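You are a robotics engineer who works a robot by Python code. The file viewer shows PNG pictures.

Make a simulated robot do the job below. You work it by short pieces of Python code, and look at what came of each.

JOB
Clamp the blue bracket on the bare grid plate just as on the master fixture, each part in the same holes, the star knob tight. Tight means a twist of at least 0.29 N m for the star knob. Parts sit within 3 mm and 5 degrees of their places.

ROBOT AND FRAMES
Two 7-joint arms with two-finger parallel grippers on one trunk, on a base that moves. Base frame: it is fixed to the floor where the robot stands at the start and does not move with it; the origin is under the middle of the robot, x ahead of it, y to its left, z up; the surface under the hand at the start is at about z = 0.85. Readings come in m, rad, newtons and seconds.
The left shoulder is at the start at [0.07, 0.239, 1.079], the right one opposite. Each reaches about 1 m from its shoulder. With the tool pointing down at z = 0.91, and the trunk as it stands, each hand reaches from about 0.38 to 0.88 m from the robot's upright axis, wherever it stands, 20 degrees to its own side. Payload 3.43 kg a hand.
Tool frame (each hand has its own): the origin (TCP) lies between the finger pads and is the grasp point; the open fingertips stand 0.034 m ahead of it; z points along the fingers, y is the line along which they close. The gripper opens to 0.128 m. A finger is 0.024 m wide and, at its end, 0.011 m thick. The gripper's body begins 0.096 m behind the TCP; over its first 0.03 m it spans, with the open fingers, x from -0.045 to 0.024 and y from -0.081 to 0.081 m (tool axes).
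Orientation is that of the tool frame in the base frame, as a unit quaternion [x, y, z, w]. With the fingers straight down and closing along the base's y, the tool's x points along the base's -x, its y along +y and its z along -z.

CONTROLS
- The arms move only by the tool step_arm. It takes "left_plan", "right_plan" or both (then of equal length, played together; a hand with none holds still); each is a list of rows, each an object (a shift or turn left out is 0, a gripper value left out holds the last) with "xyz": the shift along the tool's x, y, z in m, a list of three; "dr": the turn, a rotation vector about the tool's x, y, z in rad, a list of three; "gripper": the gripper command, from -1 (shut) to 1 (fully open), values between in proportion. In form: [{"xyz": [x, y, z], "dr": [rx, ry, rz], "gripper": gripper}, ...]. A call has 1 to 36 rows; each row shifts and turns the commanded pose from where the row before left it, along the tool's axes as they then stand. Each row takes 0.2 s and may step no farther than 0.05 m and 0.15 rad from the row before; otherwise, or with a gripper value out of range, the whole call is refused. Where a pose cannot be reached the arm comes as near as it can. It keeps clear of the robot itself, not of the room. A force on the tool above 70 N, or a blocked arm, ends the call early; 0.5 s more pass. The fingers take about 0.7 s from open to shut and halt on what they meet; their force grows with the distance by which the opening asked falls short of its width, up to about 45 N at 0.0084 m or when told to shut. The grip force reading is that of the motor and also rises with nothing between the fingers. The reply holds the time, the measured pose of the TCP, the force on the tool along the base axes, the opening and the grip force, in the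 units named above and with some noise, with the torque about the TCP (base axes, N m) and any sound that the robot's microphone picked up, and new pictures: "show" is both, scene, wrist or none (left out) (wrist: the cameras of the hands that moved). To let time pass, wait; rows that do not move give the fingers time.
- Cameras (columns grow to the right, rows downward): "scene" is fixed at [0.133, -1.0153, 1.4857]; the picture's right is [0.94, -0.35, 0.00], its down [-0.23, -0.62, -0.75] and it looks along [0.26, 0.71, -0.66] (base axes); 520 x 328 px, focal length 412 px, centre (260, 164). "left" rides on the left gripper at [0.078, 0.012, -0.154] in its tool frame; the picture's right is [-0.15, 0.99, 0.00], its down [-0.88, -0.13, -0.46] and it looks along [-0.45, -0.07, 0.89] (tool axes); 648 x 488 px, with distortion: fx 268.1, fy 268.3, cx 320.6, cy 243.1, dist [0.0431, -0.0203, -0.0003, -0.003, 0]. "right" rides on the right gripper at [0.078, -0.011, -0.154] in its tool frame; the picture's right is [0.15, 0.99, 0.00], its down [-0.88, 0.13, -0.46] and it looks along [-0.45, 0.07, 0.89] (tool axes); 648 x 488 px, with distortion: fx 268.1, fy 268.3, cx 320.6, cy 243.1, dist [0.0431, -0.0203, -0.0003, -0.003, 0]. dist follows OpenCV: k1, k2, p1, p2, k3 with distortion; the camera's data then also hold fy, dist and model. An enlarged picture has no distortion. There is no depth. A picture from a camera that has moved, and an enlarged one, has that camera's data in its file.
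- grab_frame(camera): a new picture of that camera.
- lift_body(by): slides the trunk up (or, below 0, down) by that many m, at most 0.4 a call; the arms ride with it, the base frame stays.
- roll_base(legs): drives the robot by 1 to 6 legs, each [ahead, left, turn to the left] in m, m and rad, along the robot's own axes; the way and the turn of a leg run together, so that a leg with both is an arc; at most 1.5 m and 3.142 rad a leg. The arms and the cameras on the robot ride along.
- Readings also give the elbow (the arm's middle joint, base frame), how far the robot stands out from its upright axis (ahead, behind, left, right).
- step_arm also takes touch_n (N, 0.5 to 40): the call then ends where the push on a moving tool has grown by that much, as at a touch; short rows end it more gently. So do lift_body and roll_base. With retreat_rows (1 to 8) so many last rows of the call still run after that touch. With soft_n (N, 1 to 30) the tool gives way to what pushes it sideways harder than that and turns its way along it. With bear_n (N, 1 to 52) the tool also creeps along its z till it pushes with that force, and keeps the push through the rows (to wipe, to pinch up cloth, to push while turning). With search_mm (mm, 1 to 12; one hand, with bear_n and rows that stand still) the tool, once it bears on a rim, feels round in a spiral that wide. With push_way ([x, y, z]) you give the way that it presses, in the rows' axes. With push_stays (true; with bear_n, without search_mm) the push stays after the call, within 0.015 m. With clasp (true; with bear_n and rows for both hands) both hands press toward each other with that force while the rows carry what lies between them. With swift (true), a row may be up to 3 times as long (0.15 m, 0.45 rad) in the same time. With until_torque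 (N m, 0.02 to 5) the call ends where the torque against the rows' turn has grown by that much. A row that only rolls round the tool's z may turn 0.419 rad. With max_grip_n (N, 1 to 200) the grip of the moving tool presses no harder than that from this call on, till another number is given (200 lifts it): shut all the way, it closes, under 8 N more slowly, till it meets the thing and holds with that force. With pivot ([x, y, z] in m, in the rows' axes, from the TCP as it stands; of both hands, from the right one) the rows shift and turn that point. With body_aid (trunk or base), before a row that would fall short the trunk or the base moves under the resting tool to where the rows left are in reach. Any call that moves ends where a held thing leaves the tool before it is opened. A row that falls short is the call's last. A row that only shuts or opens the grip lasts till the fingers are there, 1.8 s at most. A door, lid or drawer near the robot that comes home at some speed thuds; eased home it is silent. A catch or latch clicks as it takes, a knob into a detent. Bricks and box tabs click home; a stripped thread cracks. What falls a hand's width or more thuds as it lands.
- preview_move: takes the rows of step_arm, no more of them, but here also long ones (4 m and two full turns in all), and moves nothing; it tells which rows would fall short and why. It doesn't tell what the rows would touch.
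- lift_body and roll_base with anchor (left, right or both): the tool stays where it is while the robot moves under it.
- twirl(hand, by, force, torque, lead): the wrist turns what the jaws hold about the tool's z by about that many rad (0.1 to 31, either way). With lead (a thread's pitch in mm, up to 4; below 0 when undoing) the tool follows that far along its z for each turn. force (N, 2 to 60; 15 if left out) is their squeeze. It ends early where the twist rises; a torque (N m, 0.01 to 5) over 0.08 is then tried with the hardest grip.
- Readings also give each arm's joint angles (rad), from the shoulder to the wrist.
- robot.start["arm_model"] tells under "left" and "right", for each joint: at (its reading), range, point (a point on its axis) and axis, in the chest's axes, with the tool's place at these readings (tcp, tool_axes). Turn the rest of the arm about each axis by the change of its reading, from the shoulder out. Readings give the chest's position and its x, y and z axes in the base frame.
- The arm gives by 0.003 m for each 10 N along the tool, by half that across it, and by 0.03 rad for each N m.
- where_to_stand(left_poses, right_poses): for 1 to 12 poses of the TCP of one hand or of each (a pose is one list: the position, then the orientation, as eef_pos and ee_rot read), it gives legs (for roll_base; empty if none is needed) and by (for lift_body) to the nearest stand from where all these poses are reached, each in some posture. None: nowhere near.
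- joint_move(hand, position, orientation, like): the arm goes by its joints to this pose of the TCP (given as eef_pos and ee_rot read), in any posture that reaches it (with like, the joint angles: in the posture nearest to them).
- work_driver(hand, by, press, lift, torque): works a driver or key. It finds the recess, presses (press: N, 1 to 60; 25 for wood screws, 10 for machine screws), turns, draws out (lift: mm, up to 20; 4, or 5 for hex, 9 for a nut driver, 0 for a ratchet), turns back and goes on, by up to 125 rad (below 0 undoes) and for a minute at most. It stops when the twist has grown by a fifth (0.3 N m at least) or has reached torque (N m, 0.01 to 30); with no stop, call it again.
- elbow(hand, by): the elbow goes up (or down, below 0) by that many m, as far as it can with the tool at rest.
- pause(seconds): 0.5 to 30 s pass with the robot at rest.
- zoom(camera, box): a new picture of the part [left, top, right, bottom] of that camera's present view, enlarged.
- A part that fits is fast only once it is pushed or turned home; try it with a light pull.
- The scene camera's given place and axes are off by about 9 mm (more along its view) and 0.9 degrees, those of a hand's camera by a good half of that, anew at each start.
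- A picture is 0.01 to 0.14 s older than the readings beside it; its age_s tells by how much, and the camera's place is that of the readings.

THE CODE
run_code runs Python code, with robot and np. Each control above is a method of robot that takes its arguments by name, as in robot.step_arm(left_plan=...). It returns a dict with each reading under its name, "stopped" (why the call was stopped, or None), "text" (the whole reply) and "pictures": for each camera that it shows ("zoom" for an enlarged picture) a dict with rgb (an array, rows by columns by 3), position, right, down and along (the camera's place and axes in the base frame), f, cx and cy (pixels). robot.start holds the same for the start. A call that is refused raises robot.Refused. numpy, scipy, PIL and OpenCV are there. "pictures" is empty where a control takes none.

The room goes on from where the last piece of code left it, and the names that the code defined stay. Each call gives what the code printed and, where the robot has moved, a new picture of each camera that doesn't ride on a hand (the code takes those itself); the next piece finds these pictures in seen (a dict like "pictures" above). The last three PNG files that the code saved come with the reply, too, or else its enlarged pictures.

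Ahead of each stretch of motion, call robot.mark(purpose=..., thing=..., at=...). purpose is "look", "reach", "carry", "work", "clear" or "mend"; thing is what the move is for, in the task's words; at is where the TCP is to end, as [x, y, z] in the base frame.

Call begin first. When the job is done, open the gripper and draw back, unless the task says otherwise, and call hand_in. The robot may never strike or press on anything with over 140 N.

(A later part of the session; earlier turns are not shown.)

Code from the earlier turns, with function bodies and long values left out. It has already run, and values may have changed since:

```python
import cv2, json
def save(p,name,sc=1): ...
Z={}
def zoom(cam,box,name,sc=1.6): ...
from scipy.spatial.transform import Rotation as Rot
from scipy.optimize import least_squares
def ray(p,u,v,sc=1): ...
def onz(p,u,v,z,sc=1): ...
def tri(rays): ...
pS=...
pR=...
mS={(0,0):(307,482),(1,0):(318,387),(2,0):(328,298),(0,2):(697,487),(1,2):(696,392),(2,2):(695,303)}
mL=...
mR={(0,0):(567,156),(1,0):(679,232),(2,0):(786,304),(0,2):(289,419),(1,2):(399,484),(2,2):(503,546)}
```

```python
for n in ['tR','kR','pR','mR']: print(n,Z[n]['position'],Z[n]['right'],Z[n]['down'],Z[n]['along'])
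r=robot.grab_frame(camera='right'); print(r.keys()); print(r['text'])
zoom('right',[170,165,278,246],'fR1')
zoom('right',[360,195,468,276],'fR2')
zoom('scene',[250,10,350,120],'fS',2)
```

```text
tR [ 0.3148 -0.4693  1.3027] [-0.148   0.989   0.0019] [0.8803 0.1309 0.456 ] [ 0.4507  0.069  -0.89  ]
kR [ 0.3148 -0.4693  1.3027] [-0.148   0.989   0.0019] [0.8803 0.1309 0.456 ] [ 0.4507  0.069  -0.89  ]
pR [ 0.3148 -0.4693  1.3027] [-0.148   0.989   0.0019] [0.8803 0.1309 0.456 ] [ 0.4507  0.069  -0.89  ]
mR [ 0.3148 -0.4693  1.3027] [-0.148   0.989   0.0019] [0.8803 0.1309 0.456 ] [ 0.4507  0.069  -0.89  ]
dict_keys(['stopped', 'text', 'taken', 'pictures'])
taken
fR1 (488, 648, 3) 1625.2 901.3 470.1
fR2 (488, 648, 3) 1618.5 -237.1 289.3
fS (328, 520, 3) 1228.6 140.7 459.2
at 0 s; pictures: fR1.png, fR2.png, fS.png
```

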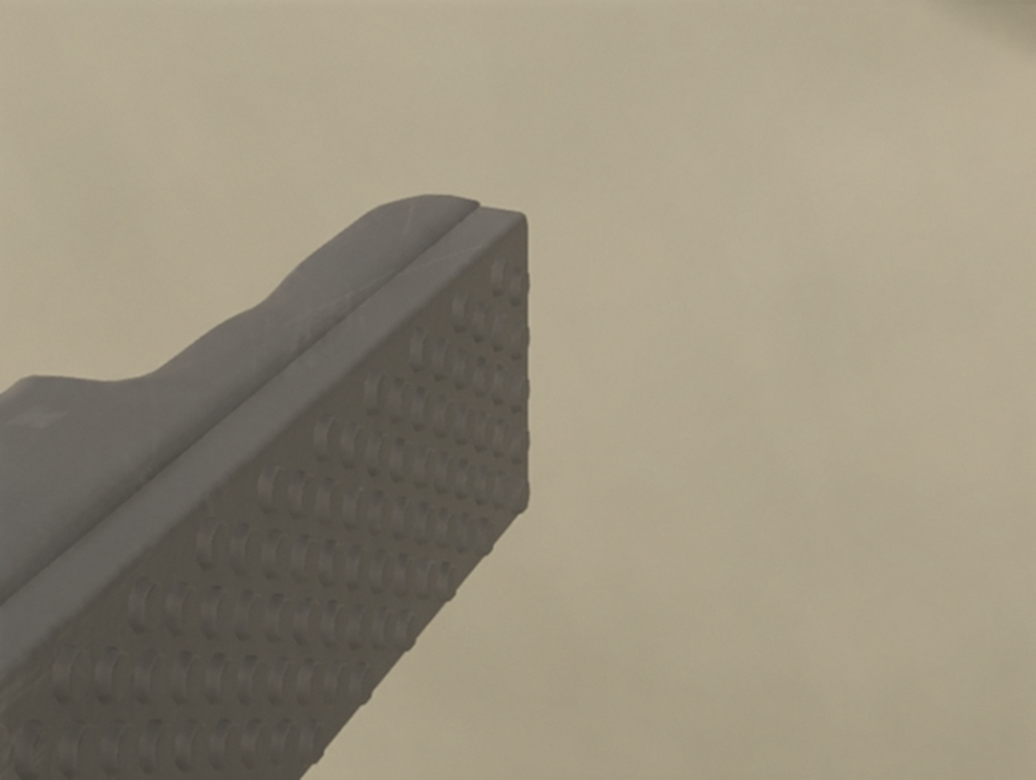

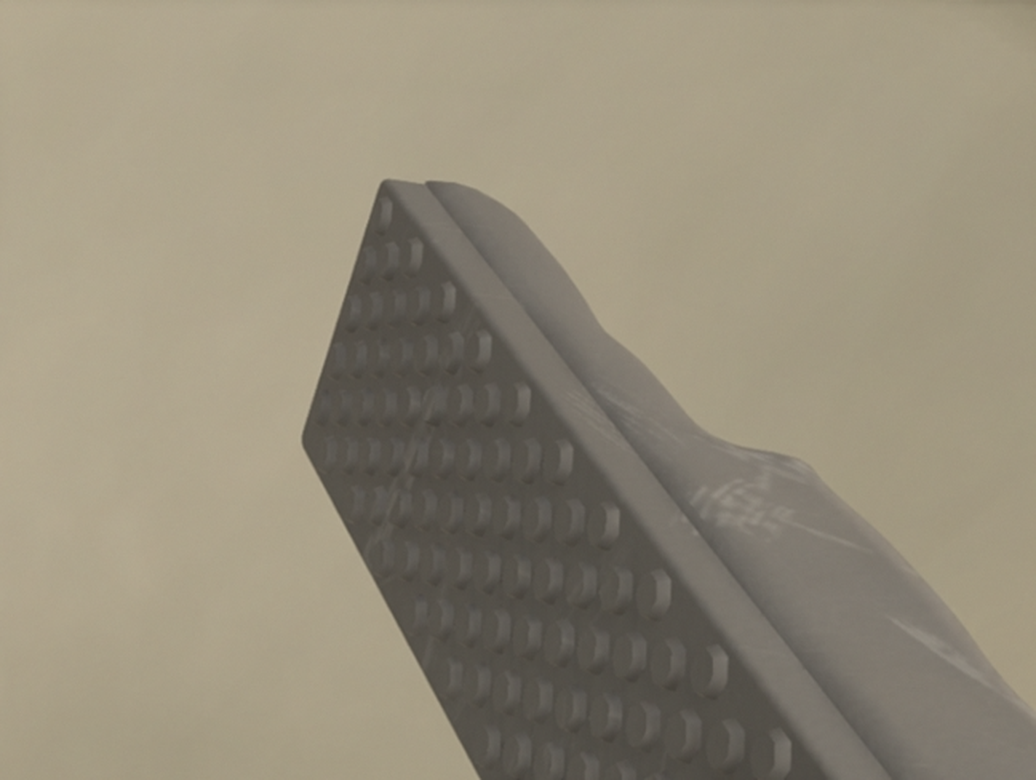

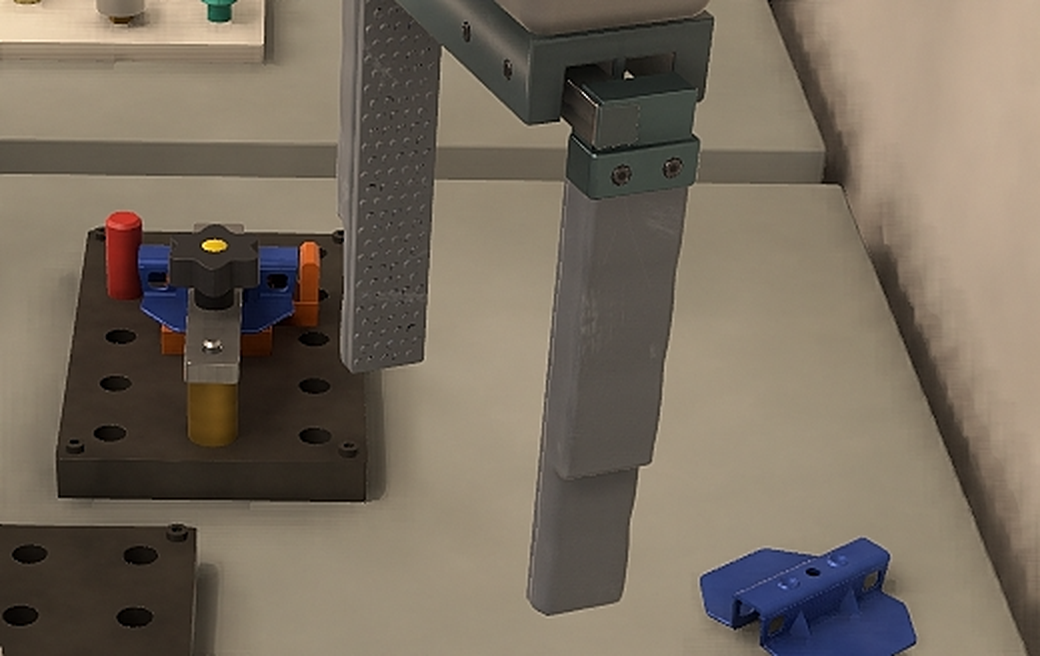

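```python
from scipy.ndimage import map_coordinates, gaussian_filter
for n,p in Z.items():
    p['cam']={'S':'scene','L':'left','R':'right'}[n.rstrip('0123456789')[-1]]; p['view']=p['cam']+'0'; p['sc']=2 if p['cam']=='scene' else 1.6
CAL={'scene':np.zeros(6),'left':np.zeros(6),'right':np.zeros(6)}
VD={}
VIEW={'scene':'scene0','left':'left0','right':'right0'}
def zoom(cam,box,name,sc=None,show=True):
    sc=sc or (2 if cam=='scene' else 1.6)
    r=robot.zoom(camera=cam,box=[int(round(b)) for b in box]); p=r['pictures']['zoom']; p['cam']=cam;p['view']=VIEW[cam];p['sc']=sc; Z[name]=p
    if show: save(p,name+'.png',sc)
    return p
def nomR(p):
    if '_R' not in p:
        M=np.array([p['right'],p['down'],p['along']]).T; U,_,Vt=np.linalg.svd(M); p['_R']=U@Vt
    return p['_R']
def campose(p,cal=None,vd=None):
    cal=CAL if cal is None else cal; vd=VD if vd is None else vd
    d=cal[p['cam']]+vd.get(p['view'],0); R=nomR(p)
    return np.array(p['position'])+R@d[:3], R@Rot.from_rotvec(d[3:]).as_matrix()
def proj(p,X,pose=None):
    o,R=campose(p) if pose is None else pose
    c=(np.asarray(X)-o)@R; x=c[...,0]/c[...,2]; y=c[...,1]/c[...,2]
    if p.get('dist') is not None:
        k1,k2,p1,p2,k3=p['dist']; r2=x*x+y*y; g=1+k1*r2+k2*r2*r2
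        x,y=x*g+2*p1*x*y+p2*(r2+2*x*x), y*g+p1*(r2+2*y*y)+2*p2*x*y
    return np.stack([x*p['f']+p['cx']-0.5,y*p.get('fy',p['f'])+p['cy']-0.5],-1)
def rays(p,uv):
    uv=np.asarray(uv,float); o,R=campose(p)
    c=np.stack([(uv[...,0]+0.5-p['cx'])/p['f'],(uv[...,1]+0.5-p['cy'])/p['f'],np.ones(uv.shape[:-1])],-1)
    return o,c@R.T
def back(p,uv,z):
    o,d=rays(p,uv); return o+d*((z-o[2])/d[...,2])[...,None]
def px(n,u,v): s=Z[n]['sc']; return np.array([(u+0.5)/s-0.5,(v+0.5)/s-0.5])
def samp(p,uv):
    if '_g' not in p: p['_g']=gaussian_filter(np.asarray(p['rgb']).astype(float),(0.7,0.7,0))
    return np.stack([map_coordinates(p['_g'][...,c],[uv[...,1],uv[...,0]],order=1,mode='nearest') for c in range(3)],-1)
def fitcircle(p,uv0,z,r,w=0.0015,arc=None,fixr=False):
    c=back(p,uv0,z); th=np.linspace(0,2*np.pi,90,endpoint=False) if arc is None else np.linspace(*arc,60)
    for it,ww in enumerate([w,w*0.7,w*0.5]):
        s=np.linspace(-ww,ww,41); e=np.stack([np.cos(th),np.sin(th),0*th],-1)
        P=c+e[:,None,:]*(r+s)[None,:,None]; I=samp(p,proj(p,P))
        g=np.linalg.norm(np.gradient(gaussian_filter(I,(0,1.5,0),mode='nearest'),axis=1),axis=-1)
        gm=g.max(1,keepdims=True); wt=np.clip(g-0.7*gm,0,None)+1e-12; so=(wt*s).sum(1)/wt.sum(1)
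        Q=c+e*(r+so)[:,None]; W=np.clip(gm[:,0]/np.percentile(gm,60),0,1)
        f=least_squares(lambda x:W*(np.linalg.norm(Q[:,:2]-x[:2],axis=1)-(r if fixr else x[2]))*1000,[c[0],c[1],r],loss='cauchy',f_scale=0.15,x_scale=1e-3)
        c=np.array([f.x[0],f.x[1],z]); r=r if fixr else f.x[2]
    return proj(p,c),r,np.median(np.abs(f.fun)),c
OBS=[] # (picture name, key, uv, sigma px)
for n,D,pl in [('pS',pS,'B'),('pR',pR,'B'),('mS',mS,'M'),('mL',mL,'M'),('mR',mR,'M')]:
    for k,uv in D.items():
        u,r,e,c=fitcircle(Z[n],px(n,*uv),0.875,0.008)
        print(n,k,(u-px(n,*uv)).round(2),round(r*1000,2),round(e,3),c)
        OBS.append((n,(pl,)+k,u,0.3))
```

```text
pS (0, 0) [-0.38  0.01] 7.98 0.093 [ 0.2378 -0.2482  0.875 ]
pS (0, 1) [-0.39  0.05] 7.97 0.084 [ 0.2851 -0.2666  0.875 ]
pS (0, 2) [-0.48  0.11] 7.94 0.105 [ 0.3322 -0.285   0.875 ]
pS (1, 0) [0.02 0.26] 7.95 0.113 [ 0.2554 -0.2013  0.875 ]
pS (1, 2) [-0.35 -0.17] 7.96 0.13 [ 0.3496 -0.2381  0.875 ]
pS (2, 0) [ 0.03 -0.08] 8.0 0.096 [ 0.273  -0.1544  0.875 ]
pS (2, 2) [-0.03 -0.13] 7.95 0.092 [ 0.3671 -0.1913  0.875 ]
pS (3, 0) [-0.2   0.05] 7.97 0.101 [ 0.2905 -0.1077  0.875 ]
pS (3, 1) [-0.05  0.04] 7.89 0.104 [ 0.3376 -0.1262  0.875 ]
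pS (3, 2) [-0.04  0.  ] 7.88 0.113 [ 0.3845 -0.1447  0.875 ]
pS (4, 0) [-0.31 -0.25] 7.93 0.115 [ 0.3079 -0.0609  0.875 ]
pS (4, 1) [0.22 0.27] 7.9 0.084 [ 0.3549 -0.0796  0.875 ]
pS (4, 2) [0.18 0.14] 7.9 0.114 [ 0.4019 -0.098   0.875 ]
pR (0, 0) [0.06 0.08] 7.78 0.059 [ 0.236  -0.2641  0.875 ]
pR (0, 1) [-0.01  0.04] 7.76 0.057 [ 0.2821 -0.2811  0.875 ]
pR (0, 2) [0.37 0.18] 7.67 0.056 [ 0.3283 -0.2981  0.875 ]
pR (1, 0) [-0.29  0.56] 7.74 0.051 [ 0.2532 -0.2181  0.875 ]
pR (1, 2) [0.04 0.21] 7.7 0.06 [ 0.3455 -0.2521  0.875 ]
pR (2, 0) [0.01 0.68] 7.73 0.037 [ 0.2704 -0.1721  0.875 ]
pR (2, 1) [-0.24  0.54] 7.72 0.045 [ 0.3165 -0.1891  0.875 ]
pR (2, 2) [-0.26  0.03] 7.71 0.053 [ 0.3627 -0.2061  0.875 ]
pR (3, 0) [0.09 0.68] 7.71 0.047 [ 0.2876 -0.1262  0.875 ]
pR (3, 1) [0.09 0.63] 7.72 0.056 [ 0.3337 -0.1432  0.875 ]
pR (3, 2) [0.23 0.23] 7.7 0.059 [ 0.3798 -0.1602  0.875 ]
pR (4, 0) [0.11 0.69] 7.73 0.041 [ 0.3047 -0.0803  0.875 ]
pR (4, 1) [-0.07  0.65] 7.69 0.058 [ 0.3509 -0.0973  0.875 ]
pR (4, 2) [0.47 0.5 ] 7.69 0.052 [ 0.3969 -0.1143  0.875 ]
mS (0, 0) [0.14 0.09] 7.85 0.105 [0.4214 0.0116 0.875 ]
mS (1, 0) [-0.15  0.23] 7.86 0.111 [0.4387 0.0582 0.875 ]
mS (2, 0) [0.11 0.37] 7.88 0.132 [0.4561 0.1044 0.875 ]
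mS (0, 2) [0.   0.02] 7.86 0.106 [ 0.5149 -0.0254  0.875 ]
mS (1, 2) [0.11 0.25] 7.81 0.125 [0.5322 0.0209 0.875 ]
mS (2, 2) [0.15 0.38] 7.74 0.102 [0.5495 0.067  0.875 ]
mL (0, 0) [0.09 0.19] 7.83 0.067 [0.4217 0.0103 0.875 ]
mL (1, 0) [0.21 0.59] 7.81 0.053 [0.438  0.0566 0.875 ]
mL (2, 0) [-0.06  0.36] 7.76 0.058 [0.4542 0.1029 0.875 ]
mL (4, 0) [0.55 0.1 ] 7.77 0.04 [0.487  0.1955 0.875 ]
mL (4, 1) [-0.23  1.15] 7.75 0.045 [0.5333 0.1791 0.875 ]
mL (0, 2) [0.17 0.94] 7.7 0.066 [ 0.5146 -0.0224  0.875 ]
mL (1, 2) [-0.21  1.41] 7.59 0.085 [0.5309 0.0238 0.875 ]
mL (2, 2) [-0.13  0.95] 7.73 0.112 [0.5469 0.0702 0.875 ]
mL (4, 2) [0.13 0.67] 7.71 0.068 [0.5796 0.1627 0.875 ]
mR (0, 0) [-0.11 -0.16] 7.71 0.057 [ 0.4159 -0.0068  0.875 ]
mR (1, 0) [-0.11  0.16] 7.67 0.062 [0.4329 0.039  0.875 ]
mR (2, 0) [-0.27  0.81] 7.67 0.08 [0.4499 0.0847 0.875 ]
mR (0, 2) [-0.07  0.42] 7.72 0.07 [ 0.5081 -0.0406  0.875 ]
mR (1, 2) [-0.39  0.42] 7.68 0.06 [0.5251 0.0052 0.875 ]
mR (2, 2) [-0.08  0.64] 7.62 0.064 [0.5422 0.0509 0.875 ]
at 0 s; pictures: none, as the robot has not moved
```

```python
def pose_of(r,h='right'): return np.array(r[h+'_eef_pos']),Rot.from_quat(r[h+'_ee_rot']).as_matrix()
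TOOL={'right0':pose_of(robot.start),'scene0':pose_of(robot.start)}
t,Rt=TOOL['right0']; print(Rt.T@(Z['tR']['position']-t)); print((Rt.T@nomR(Z['tR'])).T)
def ob(n,key,u,v,s=0.6): OBS.append((n,key,px(n,u,v),s))
def obc(n,key,u,v,z,r,w=0.0008,s=0.4,**k):
    uv,rr,e,c=fitcircle(Z[n],px(n,u,v),z,r,w,**k); print(n,key,(uv-px(n,u,v)).round(2),round(rr*1000,2),round(e,3),c); OBS.append((n,key,uv,s))
ob('tS',('P','red'),451,416); ob('kR',('P','red'),841,570); ob('tR',('P','red'),99,126)
ob('kS',('P','piltip'),419,42); ob('tS',('P','piltip'),452,611); ob('kR',('P','piltip'),553,404)
ob('kS',('P','pilsh'),419,89); ob('kR',('P','pilsh'),580,412)
ob('kS',('P','knob'),570,449,1.0); ob('kR',('P','knob'),237,390,1.5)
ob('kS',('P','tscrew'),697,258); ob('kR',('P','tscrew'),442,668); ob('tR',('P','tscrew'),546,693)
ob('bS',('P','bh'),507,237); ob('bL',('P','bh'),472,446)
for i,(a,b) in enumerate([((315,364),(361,110)),((583,366),(246,363)),((572,77),(597,567)),((325,74),(725,338))]):
    ob('tS',('P','n%d'%i),*a,0.8); ob('tR',('P','n%d'%i),*b,0.8)
ob('pS',('STUD',),490,229); ob('pR',('STUD',),485,399)
ob('mS',('MA',1,1),505,126); ob('mL',('MA',1,1),389,394); ob('mR',('MA',1,1),771,498)
ob('mS',('MA',3,0),334,74); ob('mL',('MA',3,0),767,274)
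ob('mS',('MA',0,1),502,309); ob('mL',('MA',0,1),189,360); ob('mR',('MA',0,1),565,372)
ob('fR1',('F',1,-1),528,213,2.5); ob('fR1',('F',-1,-1),527,509,2.5); ob('fR2',('F',1,1),383,178,2.5); ob('fR2',('F',-1,1),301,440,2.5)
ob('fS',('F',1,1),352,374,1.2); ob('fS',('F',-1,1),424,362,1.2); ob('fS',('F',1,-1),527,599,1.5)
G={'B':np.array([0.32,-0.19,-0.355]),'M':np.array([0.5,0.08,-0.355]),'z':np.array([0.87]),'pitch':np.array([0.05]),'stud':np.array([0.07]),'ma':np.array([0.06,0.09,0.05]),'fin':np.array([0.012,0.064,0.034])}
PT={}
def gridpt(g,pl,i,j,h=0):
    x,y,a=g[pl]; s=g['pitch'][0]
    return np.array([x+s*((j-1)*np.cos(a)-(i-2)*np.sin(a)),y+s*((j-1)*np.sin(a)+(i-2)*np.cos(a)),g['z'][0]+h])
def BA(pitch_s=0.00002,vs=(0.0004,0.0015),verbose=True):
    names=sorted({k[1] for _,k,_,_ in OBS if k[0]=='P'})
    for nm in names:
        if nm not in PT:
            rr=[rays(Z[n],uv) for n,k,uv,_ in OBS if k==('P',nm)]
            PT[nm]=tri([(o,d/np.linalg.norm(d)) for o,d in rr])[0]
    views=sorted({Z[n]['view'] for n,_,_,_ in OBS if Z[n]['cam']!='scene'})
    blocks=[('c',c,CAL[c]) for c in CAL]+[('g',k,G[k]) for k in G]+[('p',k,PT[k]) for k in names]+[('v',v,VD.get(v,np.zeros(6))) for v in views]
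    x0=np.concatenate([b[2] for b in blocks])
    def un(x):
        d={'c':{},'g':{},'p':{},'v':{}};i=0
        for t,k,v in blocks: d[t][k]=x[i:i+len(v)].copy(); i+=len(v)
        return d
    def res(x):
        d=un(x); g=d['g']; out=[]; pc={}
        for n,k,uv,s in OBS:
            p=Z[n]
            if p['view'] not in pc: pc[p['view']]=campose(p,d['c'],d['v'])
            pose=pc[p['view']]
            if k[0] in 'BM': X=gridpt(g,*k)
            elif k[0]=='P': X=d['p'][k[1]]
            elif k[0]=='STUD': X=gridpt(g,'B',1,1,g['stud'][0])
            elif k[0]=='MA': X=gridpt(g,'M',k[1],k[2],g['ma'][min(k[1],2)])
            elif k[0]=='F':
                t,R=TOOL[p['view']]; X=t+R@(g['fin']*[k[1],k[2],1]+[0,k[2]*(k[3]-0.128)/2 if len(k)>3 else 0,0])
                if p['cam']!='scene': pose=campose(p,d['c'],{})
            out.append((proj(p,X,pose)-uv)/s)
        out.append(d['c']['scene']/[.007,.007,.012,.011,.011,.011])
        for c in('left','right'): out.append(d['c'][c]/[.0035,.0035,.005,.006,.006,.006])
        for v in views: out.append(d['v'][v]/np.repeat(vs,3))
        out.append((g['pitch']-0.05)/pitch_s); out.append((g['fin']-[0.012,0.064,0.034])/[0.0005,0.0007,0.0007])
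        return np.concatenate(out)
    f=least_squares(res,x0,x_scale=1e-3,loss='soft_l1',f_scale=2)
    d=un(f.x); CAL.update(d['c']);G.update(d['g']);PT.update(d['p']);VD.update(d['v'])
    sd=un(np.sqrt(np.diag(np.linalg.pinv(f.jac.T@f.jac))))
    if verbose:
        print('cost',f.cost,len(f.fun))
        for t in d:
            for k in d[t]: print(t,k,d[t][k],'+-',sd[t][k])
        for i,(n,k,uv,s) in enumerate(OBS):
            if np.abs(f.fun[2*i:2*i+2]).max()>2: print('  big',n,k,f.fun[2*i:2*i+2]*s)
BA(0.002); BA()
```

```text
[ 0.0777 -0.0126 -0.155 ]
[[ 0.148   0.989   0.0007]
 [-0.8785  0.1318 -0.4592]
 [-0.4543  0.0673  0.8883]]
cost 2752.265590049287 210
c scene [-0.0041  0.011   0.0111  0.0083  0.002  -0.0136] +- [0.0016 0.0012 0.0047 0.0007 0.0019 0.0017]
c left [-0.0024 -0.0033 -0.0068 -0.0028 -0.0047  0.0091] +- [0.0028 0.0015 0.0016 0.0022 0.0022 0.0027]
c right [ 0.0054  0.0043  0.0002  0.0018  0.0081 -0.0034] +- [0.0005 0.0005 0.0016 0.0016 0.002  0.002 ]
g B [ 0.3166 -0.1763 -0.3492] +- [0.0009 0.002  0.0025]
g M [ 0.4974  0.0871 -0.3494] +- [0.0016 0.0037 0.0025]
g z [0.8721] +- [0.002]
g pitch [0.0499] +- [0.0003]
g stud [0.0526] +- [0.0005]
g ma [0.0492 0.0743 0.0422] +- [0.0004 0.0005 0.0004]
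g fin [0.0118 0.0648 0.034 ] +- [0.0002 0.0005 0.0007]
p bh [ 0.6809 -0.2085  0.8711] +- [0.0021 0.0019 0.002 ]
p knob [ 0.2994 -0.6638  0.8786] +- [0.001  0.0015 0.0021]
p n0 [ 0.301  -0.4888  0.8835] +- [0.0008 0.0007 0.002 ]
p n1 [ 0.3527 -0.5078  0.8838] +- [0.0006 0.0007 0.002 ]
p n2 [ 0.3832 -0.4243  0.8835] +- [0.0006 0.0007 0.002 ]
p n3 [ 0.3314 -0.4055  0.8837] +- [0.0007 0.0008 0.002 ]
p pilsh [ 0.2941 -0.5881  0.9051] +- [0.0009 0.0011 0.0019]
p piltip [ 0.2943 -0.588   0.9203] +- [0.0009 0.0011 0.0018]
p red [ 0.3127 -0.5365  0.9127] +- [0.0007 0.0008 0.0018]
p tscrew [ 0.3474 -0.6202  0.8637] +- [0.0056 0.0102 0.0157]
v left0 [-0.     -0.     -0.     -0.0002 -0.0003  0.0005] +- [0.0004 0.0004 0.0004 0.0015 0.0015 0.0015]
v right0 [ 0.0001  0.0001 -0.0001 -0.0001  0.0004 -0.0002] +- [0.0004 0.0003 0.0004 0.0013 0.0015 0.0014]
  big kR ('P', 'tscrew') [32.3523 14.7457]
  big tR ('P', 'tscrew') [-496.5438 -279.0347]
  big mL ('MA', 0, 1) [ 1.3795 -0.0644]
cost 2752.2823838497407 210
c scene [-0.0042  0.0111  0.0102  0.0083  0.002  -0.0137] +- [0.0016 0.0008 0.0012 0.0007 0.0019 0.0017]
c left [-0.002  -0.0032 -0.007  -0.0028 -0.0046  0.0091] +- [0.001  0.0013 0.0012 0.0022 0.0022 0.0027]
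c right [ 0.0054  0.0044 -0.      0.0018  0.0081 -0.0034] +- [0.0005 0.0005 0.0011 0.0016 0.002  0.002 ]
g B [ 0.3165 -0.176  -0.3492] +- [0.0008 0.0006 0.0025]
g M [ 0.4975  0.0878 -0.3494] +- [0.0014 0.0007 0.0025]
g z [0.8717] +- [0.001]
g pitch [0.05] +- [0.]
g stud [0.0527] +- [0.0004]
g ma [0.0492 0.0744 0.0422] +- [0.0002 0.0002 0.0003]
g fin [0.0119 0.0648 0.034 ] +- [0.0002 0.0003 0.0007]
p bh [ 0.6813 -0.2082  0.8707] +- [0.0009 0.001  0.001 ]
p knob [ 0.2993 -0.6641  0.8783] +- [0.0008 0.0008 0.0012]
p n0 [ 0.3009 -0.4889  0.8832] +- [0.0006 0.0007 0.0011]
p n1 [ 0.3526 -0.5078  0.8835] +- [0.0006 0.0006 0.0011]
p n2 [ 0.3832 -0.4242  0.8832] +- [0.0006 0.0006 0.0011]
p n3 [ 0.3313 -0.4055  0.8834] +- [0.0006 0.0007 0.0011]
p pilsh [ 0.294  -0.5882  0.9048] +- [0.0006 0.0007 0.001 ]
p piltip [ 0.2942 -0.5882  0.92  ] +- [0.0006 0.0007 0.001 ]
p red [ 0.3126 -0.5366  0.9124] +- [0.0006 0.0006 0.001 ]
p tscrew [ 0.3473 -0.6204  0.8634] +- [0.0056 0.0101 0.0156]
v left0 [-0.     -0.     -0.     -0.0002 -0.0003  0.0005] +- [0.0004 0.0004 0.0004 0.0015 0.0015 0.0015]
v right0 [ 0.0001  0.0001 -0.0001 -0.0001  0.0004 -0.0002] +- [0.0004 0.0003 0.0004 0.0013 0.0015 0.0014]
  big kR ('P', 'tscrew') [32.3418 14.7482]
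  big tR ('P', 'tscrew') [-496.5542 -279.0323]
  big mL ('MA', 0, 1) [ 1.3834 -0.0623]
at 0 s; pictures: none, as the robot has not moved
```

```python
OBS[:]=[o for o in OBS if not(o[0]=='tR' and o[1]==('P','tscrew'))]
BA()
A0=G['B'][2]; U=np.array([np.cos(A0),np.sin(A0),0]); V=np.array([-np.sin(A0),np.cos(A0),0]); ZZ=np.array([0,0,1.])
def bk(n,u,v,z): return back(Z[n],px(n,u,v),z)
def onplane(n,u,v,P0,N):
    o,d=rays(Z[n],px(n,u,v)); return o+d*((P0-o)@N)/(d@N)
def uvz(P,O): return (np.array([(P-O)@U,(P-O)@V,P[2]-O[2]])*1000).round(1)
def T(*a): return tri([(lambda o,d:(o,d/np.linalg.norm(d)))(*rays(Z[n],px(n,u,v))) for n,u,v in a])
NC=np.mean([PT['n%d'%i] for i in range(4)],0); print('nest centre',NC,[uvz(PT['n%d'%i],NC) for i in range(4)])
print('nest bottom',onplane('tS',450,408,PT['n0'],V))
for q in [(579,160),(580,187),(580,207),(579,237)]: print('ridge',uvz(onplane('tS',*q,NC+0.0275*U,U),NC))
for q in [(450,237),(450,207)]: print('ridge', uvz(bk('tS',*q,NC[2]),NC), uvz(onplane('tS',*q,NC-0.007*V,V),NC))
print(uvz(T(('tS',325,159),('tR',568,244))[0],NC),uvz(T(('tS',324,185),('tR',530,218))[0],NC),uvz(T(('tS',323,206),('tR',517,212))[0],NC),uvz(T(('tS',580,187),('tR',408,469))[0],NC))
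print('stop',uvz(T(('tS',662,183),('tR',325,554))[0],NC),uvz(T(('tS',682,104),('tR',420,607))[0],NC))
print('red',uvz(PT['red'],NC),'pil',uvz(PT['pilsh'],NC),'knob',uvz(PT['knob'],NC))
MO=gridpt(G,'M',1,1)
print('master (rel. stud foot)')
for q in [(741,389),(668,586),(389,526),(466,325)]: print(' nest',uvz(bk('mL',*q,G['z'][0]+0.0115),MO))
for a in [(('mS',449,348),('mL',153,297),('mR',562,308)),(('mS',553,349),('mL',130,404),('mR',481,381)),(('mS',467,85),('mL',671,416),('mR',901,529)),(('mS',561,86),('mL',633,517),('mR',820,594))]:
    x,e=T(*a); print(' strap',uvz(x,MO),e)
print(' strap bottom',uvz(onplane('mS',500,387,T(('mS',449,348),('mL',153,297),('mR',562,308))[0],V),MO))
for a in [(('mS',363,127),('mL',681,302),('mR',944,430)),(('mS',663,130),('mL',571,612),('mR',696,630))]:
    x,e=T(*a); print(' bracket',uvz(x,MO),e)
for a in [(('bS',445,262),('bL',425,374)),(('bS',569,207),('bL',518,516)),(('bS',386,179),('bL',655,200)),(('bS',606,489),('bL',251,329)),(('bS',766,409),('bL',336,585)),(('bS',226,250),('bL',655,200)),(('bS',386,179),('bL',767,388))]:
    print(T(*a))
zoom('right',[280,0,388,60],'sR')
zoom('scene',[165,190,225,230],'sS1')
zoom('scene',[160,225,220,265],'sS2')
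```

```text
cost 25.988609205107288 208
c scene [-0.0042  0.0111  0.0102  0.0082  0.002  -0.0137] +- [0.0016 0.0008 0.0012 0.0007 0.0019 0.0017]
c left [-0.0019 -0.0032 -0.007  -0.0028 -0.0047  0.0091] +- [0.001  0.0013 0.0012 0.0022 0.0022 0.0027]
c right [ 0.0054  0.0043  0.0001  0.0018  0.0082 -0.0033] +- [0.0005 0.0005 0.0011 0.0016 0.002  0.002 ]
g B [ 0.3165 -0.176  -0.3492] +- [0.0008 0.0006 0.0025]
g M [ 0.4975  0.0878 -0.3494] +- [0.0014 0.0007 0.0025]
g z [0.8717] +- [0.001]
g pitch [0.05] +- [0.]
g stud [0.0527] +- [0.0004]
g ma [0.0492 0.0744 0.0422] +- [0.0002 0.0002 0.0003]
g fin [0.0118 0.0648 0.034 ] +- [0.0002 0.0003 0.0007]
p bh [ 0.6813 -0.2082  0.8707] +- [0.0009 0.001  0.001 ]
p knob [ 0.2993 -0.6641  0.8782] +- [0.0008 0.0008 0.0012]
p n0 [ 0.3009 -0.4888  0.8831] +- [0.0006 0.0007 0.0011]
p n1 [ 0.3527 -0.5078  0.8835] +- [0.0006 0.0006 0.0011]
p n2 [ 0.3832 -0.4242  0.8831] +- [0.0006 0.0006 0.0011]
p n3 [ 0.3313 -0.4054  0.8833] +- [0.0006 0.0007 0.0011]
p pilsh [ 0.2941 -0.5882  0.9048] +- [0.0006 0.0007 0.001 ]
p piltip [ 0.2943 -0.5881  0.9199] +- [0.0006 0.0007 0.001 ]
p red [ 0.3126 -0.5366  0.9124] +- [0.0006 0.0006 0.001 ]
p tscrew [ 0.3437 -0.6273  0.874 ] +- [0.0007 0.0007 0.001 ]
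v left0 [-0.     -0.     -0.     -0.0002 -0.0003  0.0005] +- [0.0004 0.0004 0.0004 0.0015 0.0015 0.0015]
v right0 [ 0.0001  0.0001 -0.0001 -0.0001  0.0004 -0.0002] +- [0.0004 0.0003 0.0004 0.0013 0.0015 0.0014]
  big mL ('MA', 0, 1) [ 1.3783 -0.0602]
nest centre [ 0.342  -0.4566  0.8833] [array([-27.6, -44.4,  -0.2]), array([ 27.5, -44.5,   0.2]), array([27.6, 44.5, -0.1]), array([-27.5,  44.4,   0.1])]
nest bottom [ 0.3273 -0.4984  0.8702]
ridge [27.5 -1.6 18.3]
ridge [27.5 -9.8 18.2]
ridge [ 27.5 -13.3  15.8]
ridge [ 27.5 -15.3   8.8]
ridge [ 0.3 -6.9  0. ] [ 0.3 -7.   0.1]
ridge [0.3 2.3 0. ] [ 0.2 -7.   9.1]
[-26.7   4.8  11.6] [-26.8  -4.5  12.8] [-26.8  -7.3   9.3] [28.  -3.7 12.3]
stop [ 47.7 -11.9  22.5] [50.3 11.6 22.8]
red [ -0.2 -85.3  29.1] pil [  -0.  -140.1   21.5] knob [  30.8 -209.6   -5.1]
master (rel. stud foot)
 nest [-28.2 120.2  11.5]
 nest [ 27.5 121.9  11.5]
 nest [28.  27.4 11.5]
 nest [-27.9  32.3  11.5]
 strap [-12.7 -63.6  45.7] [0.0002, 0.0001, 0.0003]
 strap [ 13.  -63.8  45.8] [0.0002, 0.0002, 0.0004]
 strap [-13.1  87.7  44.7] [0.0003, 0.0002, 0.0003]
 strap [12.9 87.7 44.9] [0.0001, 0.0001, 0.0001]
 strap bottom [ -0.  -63.6  35.1]
 bracket [-41.3  83.3  33.9] [0.0004, 0.0001, 0.0005]
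 bracket [40.5 84.7 33.7] [0.0004, 0.0004, 0.0007]
(array([ 0.666 , -0.2127,  0.8713]), [0.0002, 0.0002])
(array([ 0.6965, -0.2034,  0.8711]), [0.0003, 0.0003])
(array([ 0.6596, -0.1729,  0.8608]), [0.0161, 0.0161])
(array([ 0.6706, -0.2549,  0.845 ]), [0.0084, 0.0084])
(array([ 0.7147, -0.2482,  0.8515]), [0.0004, 0.0004])
(array([ 0.6471, -0.1689,  0.8511]), [0.0003, 0.0003])
(array([ 0.6871, -0.1566,  0.8511]), [0.0005, 0.0005])
at 0 s; pictures: sR.png, sS1.png, sS2.png
```

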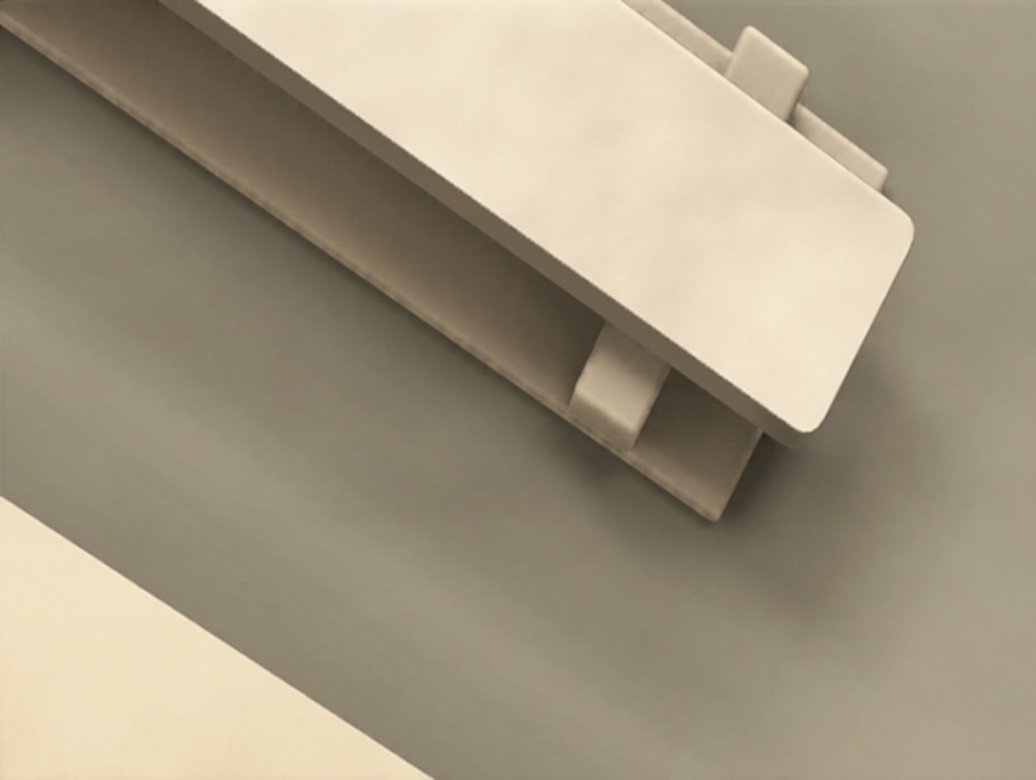

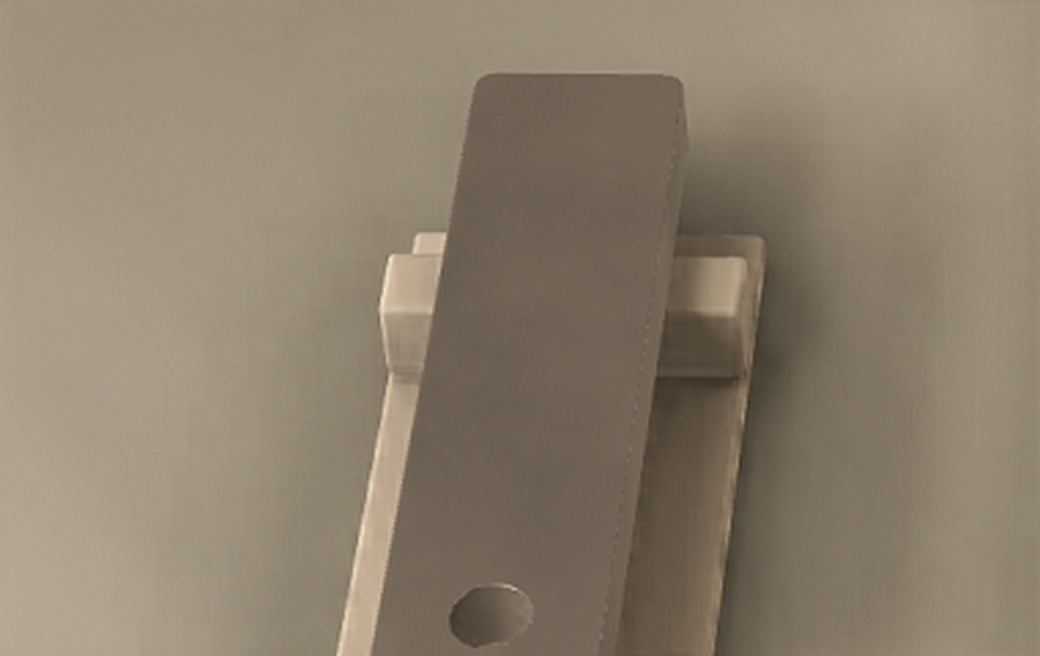

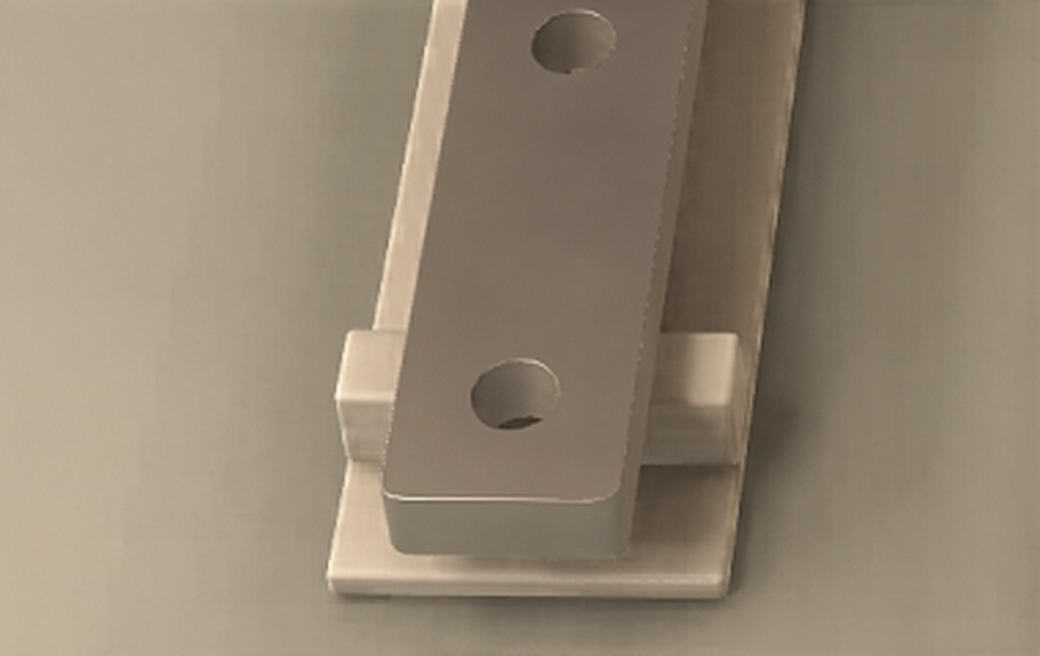

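```python
print(T(('sS1',476,73),('sR',920,219)),T(('sS1',685,76),('sR',812,440)))
zs=T(('sS1',476,73),('sR',920,219))[0][2]
for n,q in [('sS2',(515,394)),('sS2',(573,41)),('sS1',(492,615))]:
    print(fitcircle(Z[n],px(n,*q),zs,0.005,0.001))
def Ryaw(psi): return Rot.from_euler('z',psi).as_matrix()@np.diag([-1.,1,-1])
def P7(x,psi): return [float(a) for a in x]+[float(a) for a in Rot.from_matrix(Ryaw(psi)).as_quat()]
d=np.deg2rad
poses={'nest':([0.342,-0.4566,0.918],-20),'nestP':([0.325,-0.1525,0.92],-20),'red':([0.3126,-0.5366,0.92],-20),'redP':([0.2866,-0.112,0.92],-20),'pil':([0.294,-0.588,0.915],-20),'pilP':([0.282,-0.27,0.915],-20),'br':([0.681,-0.208,0.892],17),'st':([0.2,-0.48,0.895],70),'stP':([0.303,-0.212,0.935],70),'kn':([0.299,-0.664,0.895],-20),'knP':([0.2994,-0.223,0.96],-20)}
for k,(x,a) in poses.items():
    r=robot.where_to_stand(right_poses=[P7(x,d(a))]); print(k,r['text'])
print(robot.where_to_stand(right_poses=[P7(x,d(a)) for x,a in poses.values()]))
```

```text
(array([ 0.208 , -0.4075,  0.8764]), [0.0002, 0.0002]) (array([ 0.2325, -0.4159,  0.8758]), [0.0001, 0.0001])
(array([257.0096, 196.8873]), np.float64(0.004738666604622698), np.float64(0.05746696148294454), array([ 0.1733, -0.5412,  0.8764]))
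(array([286.5797,  20.9355]), np.float64(0.004756324693262344), np.float64(0.06187088914528567), array([ 0.1904, -0.4945,  0.8764]))
(array([245.3828, 307.9381]), np.float64(0.004753082703898283), np.float64(0.0524664595059464), array([ 0.1904, -0.4944,  0.8764]))
nest legs: []
by: 0.0
nestP legs: []
by: -0.1
red legs: []
by: 0.0
redP legs: [[-0.075, 0.0, 0.0]]
by: 0.0
pil legs: []
by: 0.0
pilP legs: []
by: -0.2
br legs: []
by: 0.0
st legs: []
by: -0.1
stP legs: [[-0.075, 0.0, 0.0]]
by: 0.0
kn legs: []
by: 0.0
knP legs: []
by: -0.1
{'stopped': None, 'text': 'legs: []\nby: -0.2', 'legs': [], 'by': -0.2, 'pictures': {}}
at 0 s; pictures: scene
```

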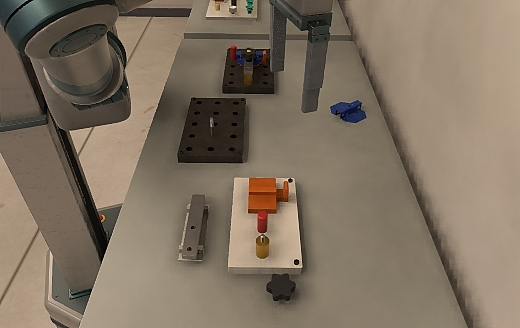

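```python
def rows_from(p0,R0,seq):
    rows=[];p=np.array(p0,float);R=R0
    for w in seq:
        q,Q=np.array(w[0],float),w[1]
        row={'xyz':[float(a) for a in R.T@(q-p)],'dr':[float(a) for a in Rot.from_matrix(R.T@Q).as_rotvec()]}
        if len(w)>2 and w[2] is not None: row['gripper']=float(w[2])
        rows.append(row);p,R=q,Q
    return rows
pr,Rr=pose_of(robot.start); pl,Rl=pose_of(robot.start,'left')
order=['nest','nestP','red','redP','pil','pilP','br','nestP','st','stP','kn','knP']
for off in [(0.1,0,0),(0.13,0,0),(0.13,-0.08,0),(0.13,0,0.05)]:
  for sy in (70,-110):
    seq=[];names=[]
    for k in order:
        x,a=poses[k]; a=sy if k.startswith('st') else a
        for dz in (0.07,0,0.07): seq.append((np.array(x)+off+np.array([0,0,dz]),Ryaw(d(a)))); names.append(k)
    lrows=rows_from(pl,Rl,[((0.5,0.25,1.17),Rl)]*len(seq))
    r=robot.preview_move(right_plan=rows_from(pr,Rr,seq),left_plan=lrows)
    print(off,sy,r['text'])
```

```text
Traceback (most recent call last):
  File "code12", line 19, in <module>
    r=robot.preview_move(right_plan=rows_from(pr,Rr,seq),left_plan=lrows)
Refused: row 25 goes too far
at 0 s; pictures: scene
```

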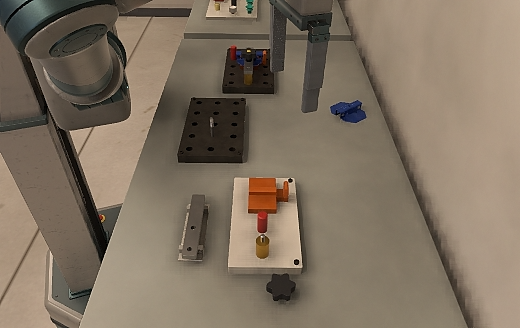

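```python
for off in [(0.1,0,0),(0.14,0,0),(0.13,-0.08,0)]:
  for order,sy in [(['nest','nestP','red','redP','pil','pilP'],70),(['pilP','br','nestP','st','stP','kn','knP'],70),(['nestP','st','stP','kn','knP'],-110)]:
    seq=[];names=[]
    for k in order:
        x,a=poses[k]; a=sy if k.startswith('st') else a
        for dz in (0.06,0,0.06): seq.append((np.array(x)+off+np.array([0,0,dz]),Ryaw(d(a)))); names.append(k)
    lrows=rows_from(pl,Rl,[((0.5,0.25,1.17),Rl)]*len(seq))
    try: r=robot.preview_move(right_plan=rows_from(pr,Rr,seq),left_plan=lrows); print(off,order,sy,r['text'])
    except robot.Refused as e: print(off,order,e)
```

```text
(0.1, 0, 0) ['nest', 'nestP', 'red', 'redP', 'pil', 'pilP'] 70 right hand would fall short: row 11 (row 11: joint 1, 2 at its end (1 is at the shoulder); short by 0.021 m and 0.0 rad; another posture of the arm reaches the last pose; with body_aid the robot looks for a place from which the rows are in reach)
(0.1, 0, 0) ['pilP', 'br', 'nestP', 'st', 'stP', 'kn', 'knP'] 70 right hand would fall short: row 4, 5, 6, 7 (row 4: joint 1, 2 at its end (1 is at the shoulder); short by 0.112 m and 0.175 rad; another posture of the arm reaches the last pose; with body_aid the robot looks for a place from which the rows are in reach)
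(0.1, 0, 0) ['nestP', 'st', 'stP', 'kn', 'knP'] -110 right hand would fall short: row 8, 9 (row 8: joint 2, 7 at its end (1 is at the shoulder); short by 0.059 m and 0.0 rad; another posture of the arm reaches the last pose; with body_aid the robot looks for a place from which the rows are in reach)
(0.14, 0, 0) ['nest', 'nestP', 'red', 'redP', 'pil', 'pilP'] 70 right hand would fall short: row 11 (row 11: joint 1, 2 at its end (1 is at the shoulder); short by 0.01 m and 0.0 rad; another posture of the arm reaches the last pose; with body_aid the robot looks for a place from which the rows are in reach)
(0.14, 0, 0) ['pilP', 'br', 'nestP', 'st', 'stP', 'kn', 'knP'] 70 right hand would fall short: row 4, 5, 6, 7 (row 4: joint 1, 2 at its end (1 is at the shoulder); short by 0.147 m and 0.227 rad; another posture of the arm reaches the last pose; with body_aid the robot looks for a place from which the rows are in reach)
(0.14, 0, 0) ['nestP', 'st', 'stP', 'kn', 'knP'] -110 right hand would fall short: row 8 (row 8: joint 2, 7 at its end (1 is at the shoulder); short by 0.031 m and 0.0 rad; another posture of the arm reaches the last pose; with body_aid the robot looks for a place from which the rows are in reach)
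(0.13, -0.08, 0) ['nest', 'nestP', 'red', 'redP', 'pil', 'pilP'] 70 every row is in reach
(0.13, -0.08, 0) ['pilP', 'br', 'nestP', 'st', 'stP', 'kn', 'knP'] 70 right hand would fall short: row 4, 5, 6, 7 (row 4: joint 1, 2 at its end (1 is at the shoulder); short by 0.089 m and 0.14 rad; another posture of the arm reaches the last pose; with body_aid the robot looks for a place from which the rows are in reach)
(0.13, -0.08, 0) ['nestP', 'st', 'stP', 'kn', 'knP'] -110 every row is in reach
at 0 s; pictures: scene
```

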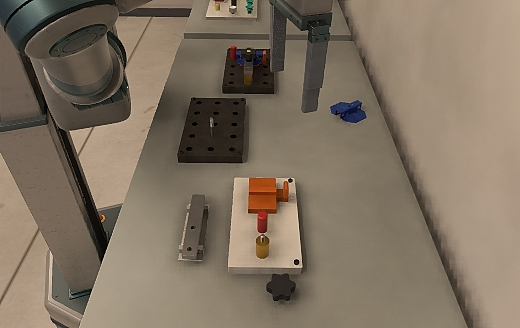

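```python
AM=robot.start['arm_model']
def fk(q,h='right'):
    m=AM[h]; R=np.eye(3); t=np.zeros(3); pts=[]
    for i in range(7):
        a=np.array(m['axis'][i]); a/=np.linalg.norm(a); c=np.array(m['point'][i]); pts.append(R@c+t)
        Ri=Rot.from_rotvec(a*(q[i]-m['at'][i])).as_matrix(); t=t+R@(c-Ri@c); R=R@Ri
    return R@np.array(m['tcp'])+t, R@np.array(m['tool_axes']).T, np.array(pts)
RG=np.array(AM['right']['range']); mid=RG.mean(1); half=(RG[:,1]-RG[:,0])/2
def ik(x,R,q0,base=(0,0,0),zc=1.078,w=0.01,h='right'):
    Rb=Rot.from_euler('z',base[2]).as_matrix(); xc=Rb.T@(np.array(x)-[base[0]+0.003,base[1],zc]); Rc=Rb.T@R
    def f(q):
        p,Q,_=fk(q,h); return np.r_[(p-xc)*10,Rot.from_matrix(Q@Rc.T).as_rotvec()*3,w*((q-mid)/half)**3]
    s=least_squares(f,np.clip(q0,RG[:,0]+1e-3,RG[:,1]-1e-3),bounds=(RG[:,0],RG[:,1]),max_nfev=80); return s.x,np.linalg.norm(s.fun[:6])
rng=np.random.default_rng(0); sols=[]
for i in range(14):
    q,e=ik(poses['nestP'][0],Ryaw(d(-20)),rng.uniform(RG[:,0],RG[:,1]),(-0.1,0.05,0),w=0.1)
    if e<0.01 and not any(np.abs(q-s).max()<0.1 for s in sols): sols.append(q); print(q,e,fk(q)[2][3])
```

```text
[-0.8393  2.4238  0.9105  2.3484  1.893  -1.1229  1.7236] 0.005821770907756577 [ 0.3319 -0.4991  0.2144]
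[-0.8361  2.4257  0.9063  2.3482 -1.247   1.1195 -1.4195] 0.005763420013099379 [ 0.3316 -0.4986  0.2155]
[ 1.9235  0.8371 -1.7467  2.3478 -1.3365  1.4695 -1.3146] 0.004373611852136383 [ 0.3597 -0.5338  0.1046]
[ 1.9229  0.8372 -1.7462  2.3479  1.8047 -1.4699  1.8271] 0.0044792714223977955 [ 0.3598 -0.5338  0.1044]
at 0 s; pictures: none, as the robot has not moved
```

```python
for base in [(-0.10,0.0,0),(-0.10,0.05,0)]:
  for q0 in [sols[3],sols[0]]:
    print(base)
    for k,(x,a) in list(poses.items())+[('st-',(poses['st'][0],-110)),('stP-',(poses['stP'][0],-110))]:
        q,e=ik(x,Ryaw(d(a)),q0,base,w=0.05); print('  ',k.ljust(6),q.round(2),round(e,3),fk(q)[2][3].round(2),'margin',np.minimum(q-RG[:,0],RG[:,1]-q).min().round(2))
```

```text
(-0.1, 0.0, 0)
   nest   [ 1.77  1.4  -1.58  2.12  1.7  -1.72  1.08] 0.001 [ 0.17 -0.65  0.02] margin 0.29
   nestP  [ 1.93  0.7  -1.75  2.32  1.81 -1.42  1.94] 0.001 [ 0.4  -0.49  0.12] margin 0.19
   red    [ 1.31  1.56 -1.09  2.04  1.67 -1.77  0.85] 0.001 [ 0.1  -0.67  0.01] margin 0.24
   redP   [ 1.95  0.57 -1.74  2.4   1.83 -1.36  2.12] 0.001 [ 0.42 -0.44  0.14] margin 0.12
   pil    [ 0.21  1.94 -0.36  1.97  1.86 -1.31  0.6 ] 0.0 [ 0.07 -0.64  0.15] margin 0.54
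   pilP   [ 1.91  1.06 -1.72  2.48  1.8  -1.54  1.75] 0.002 [ 0.29 -0.6   0.08] margin 0.03
   br     [ 1.68  0.37 -1.68  0.93  1.7  -1.58  0.27] 0.0 [ 0.48 -0.36  0.04] margin 0.43
   st     [ 0.49  1.99 -0.61  2.43  1.77 -1.25 -0.62] 0.002 [ 0.01 -0.64  0.15] margin 0.08
   stP    [ 1.96  0.88 -1.72  2.41  1.85 -1.49  0.28] 0.001 [ 0.35 -0.55  0.11] margin 0.11
   kn     [ 0.22  1.9  -0.45  1.76  1.86 -1.31  0.39] 0.0 [ 0.07 -0.65  0.13] margin 0.66
   knP    [ 2.03  0.91 -1.72  2.4   1.92 -1.51  1.81] 0.001 [ 0.33 -0.55  0.13] margin 0.12
   st-    [ 0.4   2.05 -0.58  2.43  1.78 -1.16  2.5 ] 0.002 [ 0.02 -0.62  0.18] margin 0.08
   stP-   [ 2.59  0.57 -2.57  2.35  2.15 -0.88  3.  ] 0.206 [ 0.28 -0.45  0.3 ] margin 0.0
(-0.1, 0.0, 0)
   nest   [-0.34  2.    0.25  2.12  1.87 -1.27  0.98] 0.0 [ 0.16 -0.62  0.17] margin 0.39
   nestP  [-0.92  2.53  1.03  2.32  1.89 -1.13  1.85] 0.002 [ 0.37 -0.46  0.21] margin 0.03
   red    [ 0.02  1.94 -0.13  2.04  1.87 -1.31  0.76] 0.0 [ 0.1  -0.64  0.15] margin 0.47
   redP   [-1.15  2.57  1.36  2.4   1.83 -1.33  2.1 ] 0.017 [ 0.41 -0.44  0.15] margin 0.0
   pil    [ 0.21  1.94 -0.36  1.97  1.86 -1.31  0.6 ] 0.0 [ 0.07 -0.64  0.15] margin 0.54
   pilP   [-0.67  2.26  0.71  2.48  1.85 -1.12  1.63] 0.002 [ 0.26 -0.56  0.21] margin 0.03
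   br     [-1.15  2.57  0.98  1.41  1.97 -1.14  0.38] 0.843 [ 0.42 -0.45  0.14] margin 0.0
   st     [ 0.49  1.99 -0.61  2.43  1.77 -1.25 -0.62] 0.002 [ 0.01 -0.64  0.15] margin 0.08
   stP    [-0.78  2.39  0.91  2.41  1.93 -1.14  0.16] 0.002 [ 0.31 -0.51  0.22] margin 0.11
   kn     [-0.51  1.44  0.78  1.76  1.51 -1.85  0.45] 0.001 [ 0.07 -0.67 -0.04] margin 0.15
   knP    [-0.71  2.35  0.91  2.39  2.   -1.18  1.67] 0.001 [ 0.29 -0.52  0.23] margin 0.12
   st-    [ 0.4   2.05 -0.58  2.43  1.78 -1.16  2.5 ] 0.002 [ 0.02 -0.62  0.18] margin 0.08
   stP-   [-0.52  2.57  0.53  2.37  2.13 -0.84  3.  ] 0.179 [ 0.27 -0.46  0.31] margin 0.0
(-0.1, 0.05, 0)
   nest   [ 1.69  1.46 -1.49  2.03  1.68 -1.75  0.93] 0.001 [ 0.14 -0.66  0.01] margin 0.26
   nestP  [ 1.92  0.84 -1.75  2.35  1.8  -1.47  1.83] 0.001 [ 0.36 -0.53  0.1 ] margin 0.16
   red    [ 0.1   1.94 -0.24  1.93  1.88 -1.33  0.61] 0.0 [ 0.08 -0.64  0.15] margin 0.59
   redP   [ 1.95  0.73 -1.74  2.44  1.82 -1.41  2.02] 0.002 [ 0.39 -0.5   0.12] margin 0.07
   pil    [ 0.25  1.94 -0.43  1.84  1.88 -1.33  0.46] 0.0 [ 0.06 -0.64  0.15] margin 0.63
   pilP   [ 1.89  1.21 -1.68  2.45  1.79 -1.6   1.59] 0.002 [ 0.24 -0.63  0.06] margin 0.06
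   br     [ 1.68  0.44 -1.68  0.94  1.69 -1.58  0.2 ] 0.0 [ 0.47 -0.39  0.04] margin 0.43
   st     [ 0.62  2.02 -0.77  2.32  1.78 -1.26 -0.8 ] 0.001 [-0.01 -0.63  0.15] margin 0.2
   stP    [ 1.96  1.02 -1.72  2.41  1.84 -1.55  0.15] 0.001 [ 0.3  -0.59  0.09] margin 0.11
   kn     [ 0.2   1.88 -0.45  1.61  1.88 -1.33  0.25] 0.0 [ 0.07 -0.65  0.12] margin 0.68
   knP    [ 2.03  1.05 -1.72  2.39  1.91 -1.58  1.68] 0.001 [ 0.29 -0.59  0.1 ] margin 0.12
   st-    [ 0.54  2.06 -0.74  2.32  1.8  -1.2   2.33] 0.001 [-0.01 -0.63  0.17] margin 0.2
   stP-   [ 2.59  0.77 -2.57  2.37  2.03 -1.02  3.  ] 0.136 [ 0.26 -0.52  0.26] margin 0.0
(-0.1, 0.05, 0)
   nest   [-0.23  1.96  0.12  2.03  1.87 -1.3   0.83] 0.0 [ 0.14 -0.63  0.16] margin 0.48
   nestP  [-0.84  2.42  0.91  2.35  1.89 -1.12  1.73] 0.001 [ 0.33 -0.5   0.21] margin 0.14
   red    [ 0.1   1.94 -0.24  1.93  1.88 -1.33  0.61] 0.0 [ 0.08 -0.64  0.15] margin 0.59
   redP   [-0.88  2.51  1.02  2.44  1.88 -1.11  1.93] 0.002 [ 0.36 -0.47  0.22] margin 0.06
   pil    [ 0.25  1.94 -0.43  1.84  1.88 -1.33  0.46] 0.0 [ 0.06 -0.64  0.14] margin 0.63
   pilP   [-0.54  2.14  0.54  2.45  1.85 -1.16  1.47] 0.002 [ 0.22 -0.59  0.2 ] margin 0.06
   br     [-1.15  2.57  0.93  1.33  2.01 -1.17  0.28] 0.643 [ 0.42 -0.45  0.14] margin 0.0
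   st     [ 0.62  2.02 -0.77  2.32  1.78 -1.26 -0.8 ] 0.001 [-0.01 -0.63  0.15] margin 0.2
   stP    [-0.68  2.28  0.77  2.41  1.92 -1.16  0.02] 0.001 [ 0.27 -0.55  0.22] margin 0.11
   kn     [-0.49  1.45  0.76  1.61  1.47 -1.85  0.3 ] 0.001 [ 0.07 -0.67 -0.04] margin 0.16
   knP    [-0.6   2.25  0.76  2.39  1.99 -1.21  1.53] 0.001 [ 0.25 -0.56  0.22] margin 0.12
   st-    [ 0.54  2.06 -0.74  2.32  1.8  -1.2   2.33] 0.001 [-0.01 -0.63  0.17] margin 0.2
   stP-   [-0.47  2.5   0.43  2.4   2.05 -0.86  3.  ] 0.005 [ 0.25 -0.48  0.3 ] margin 0.0
at 0 s; pictures: none, as the robot has not moved
```

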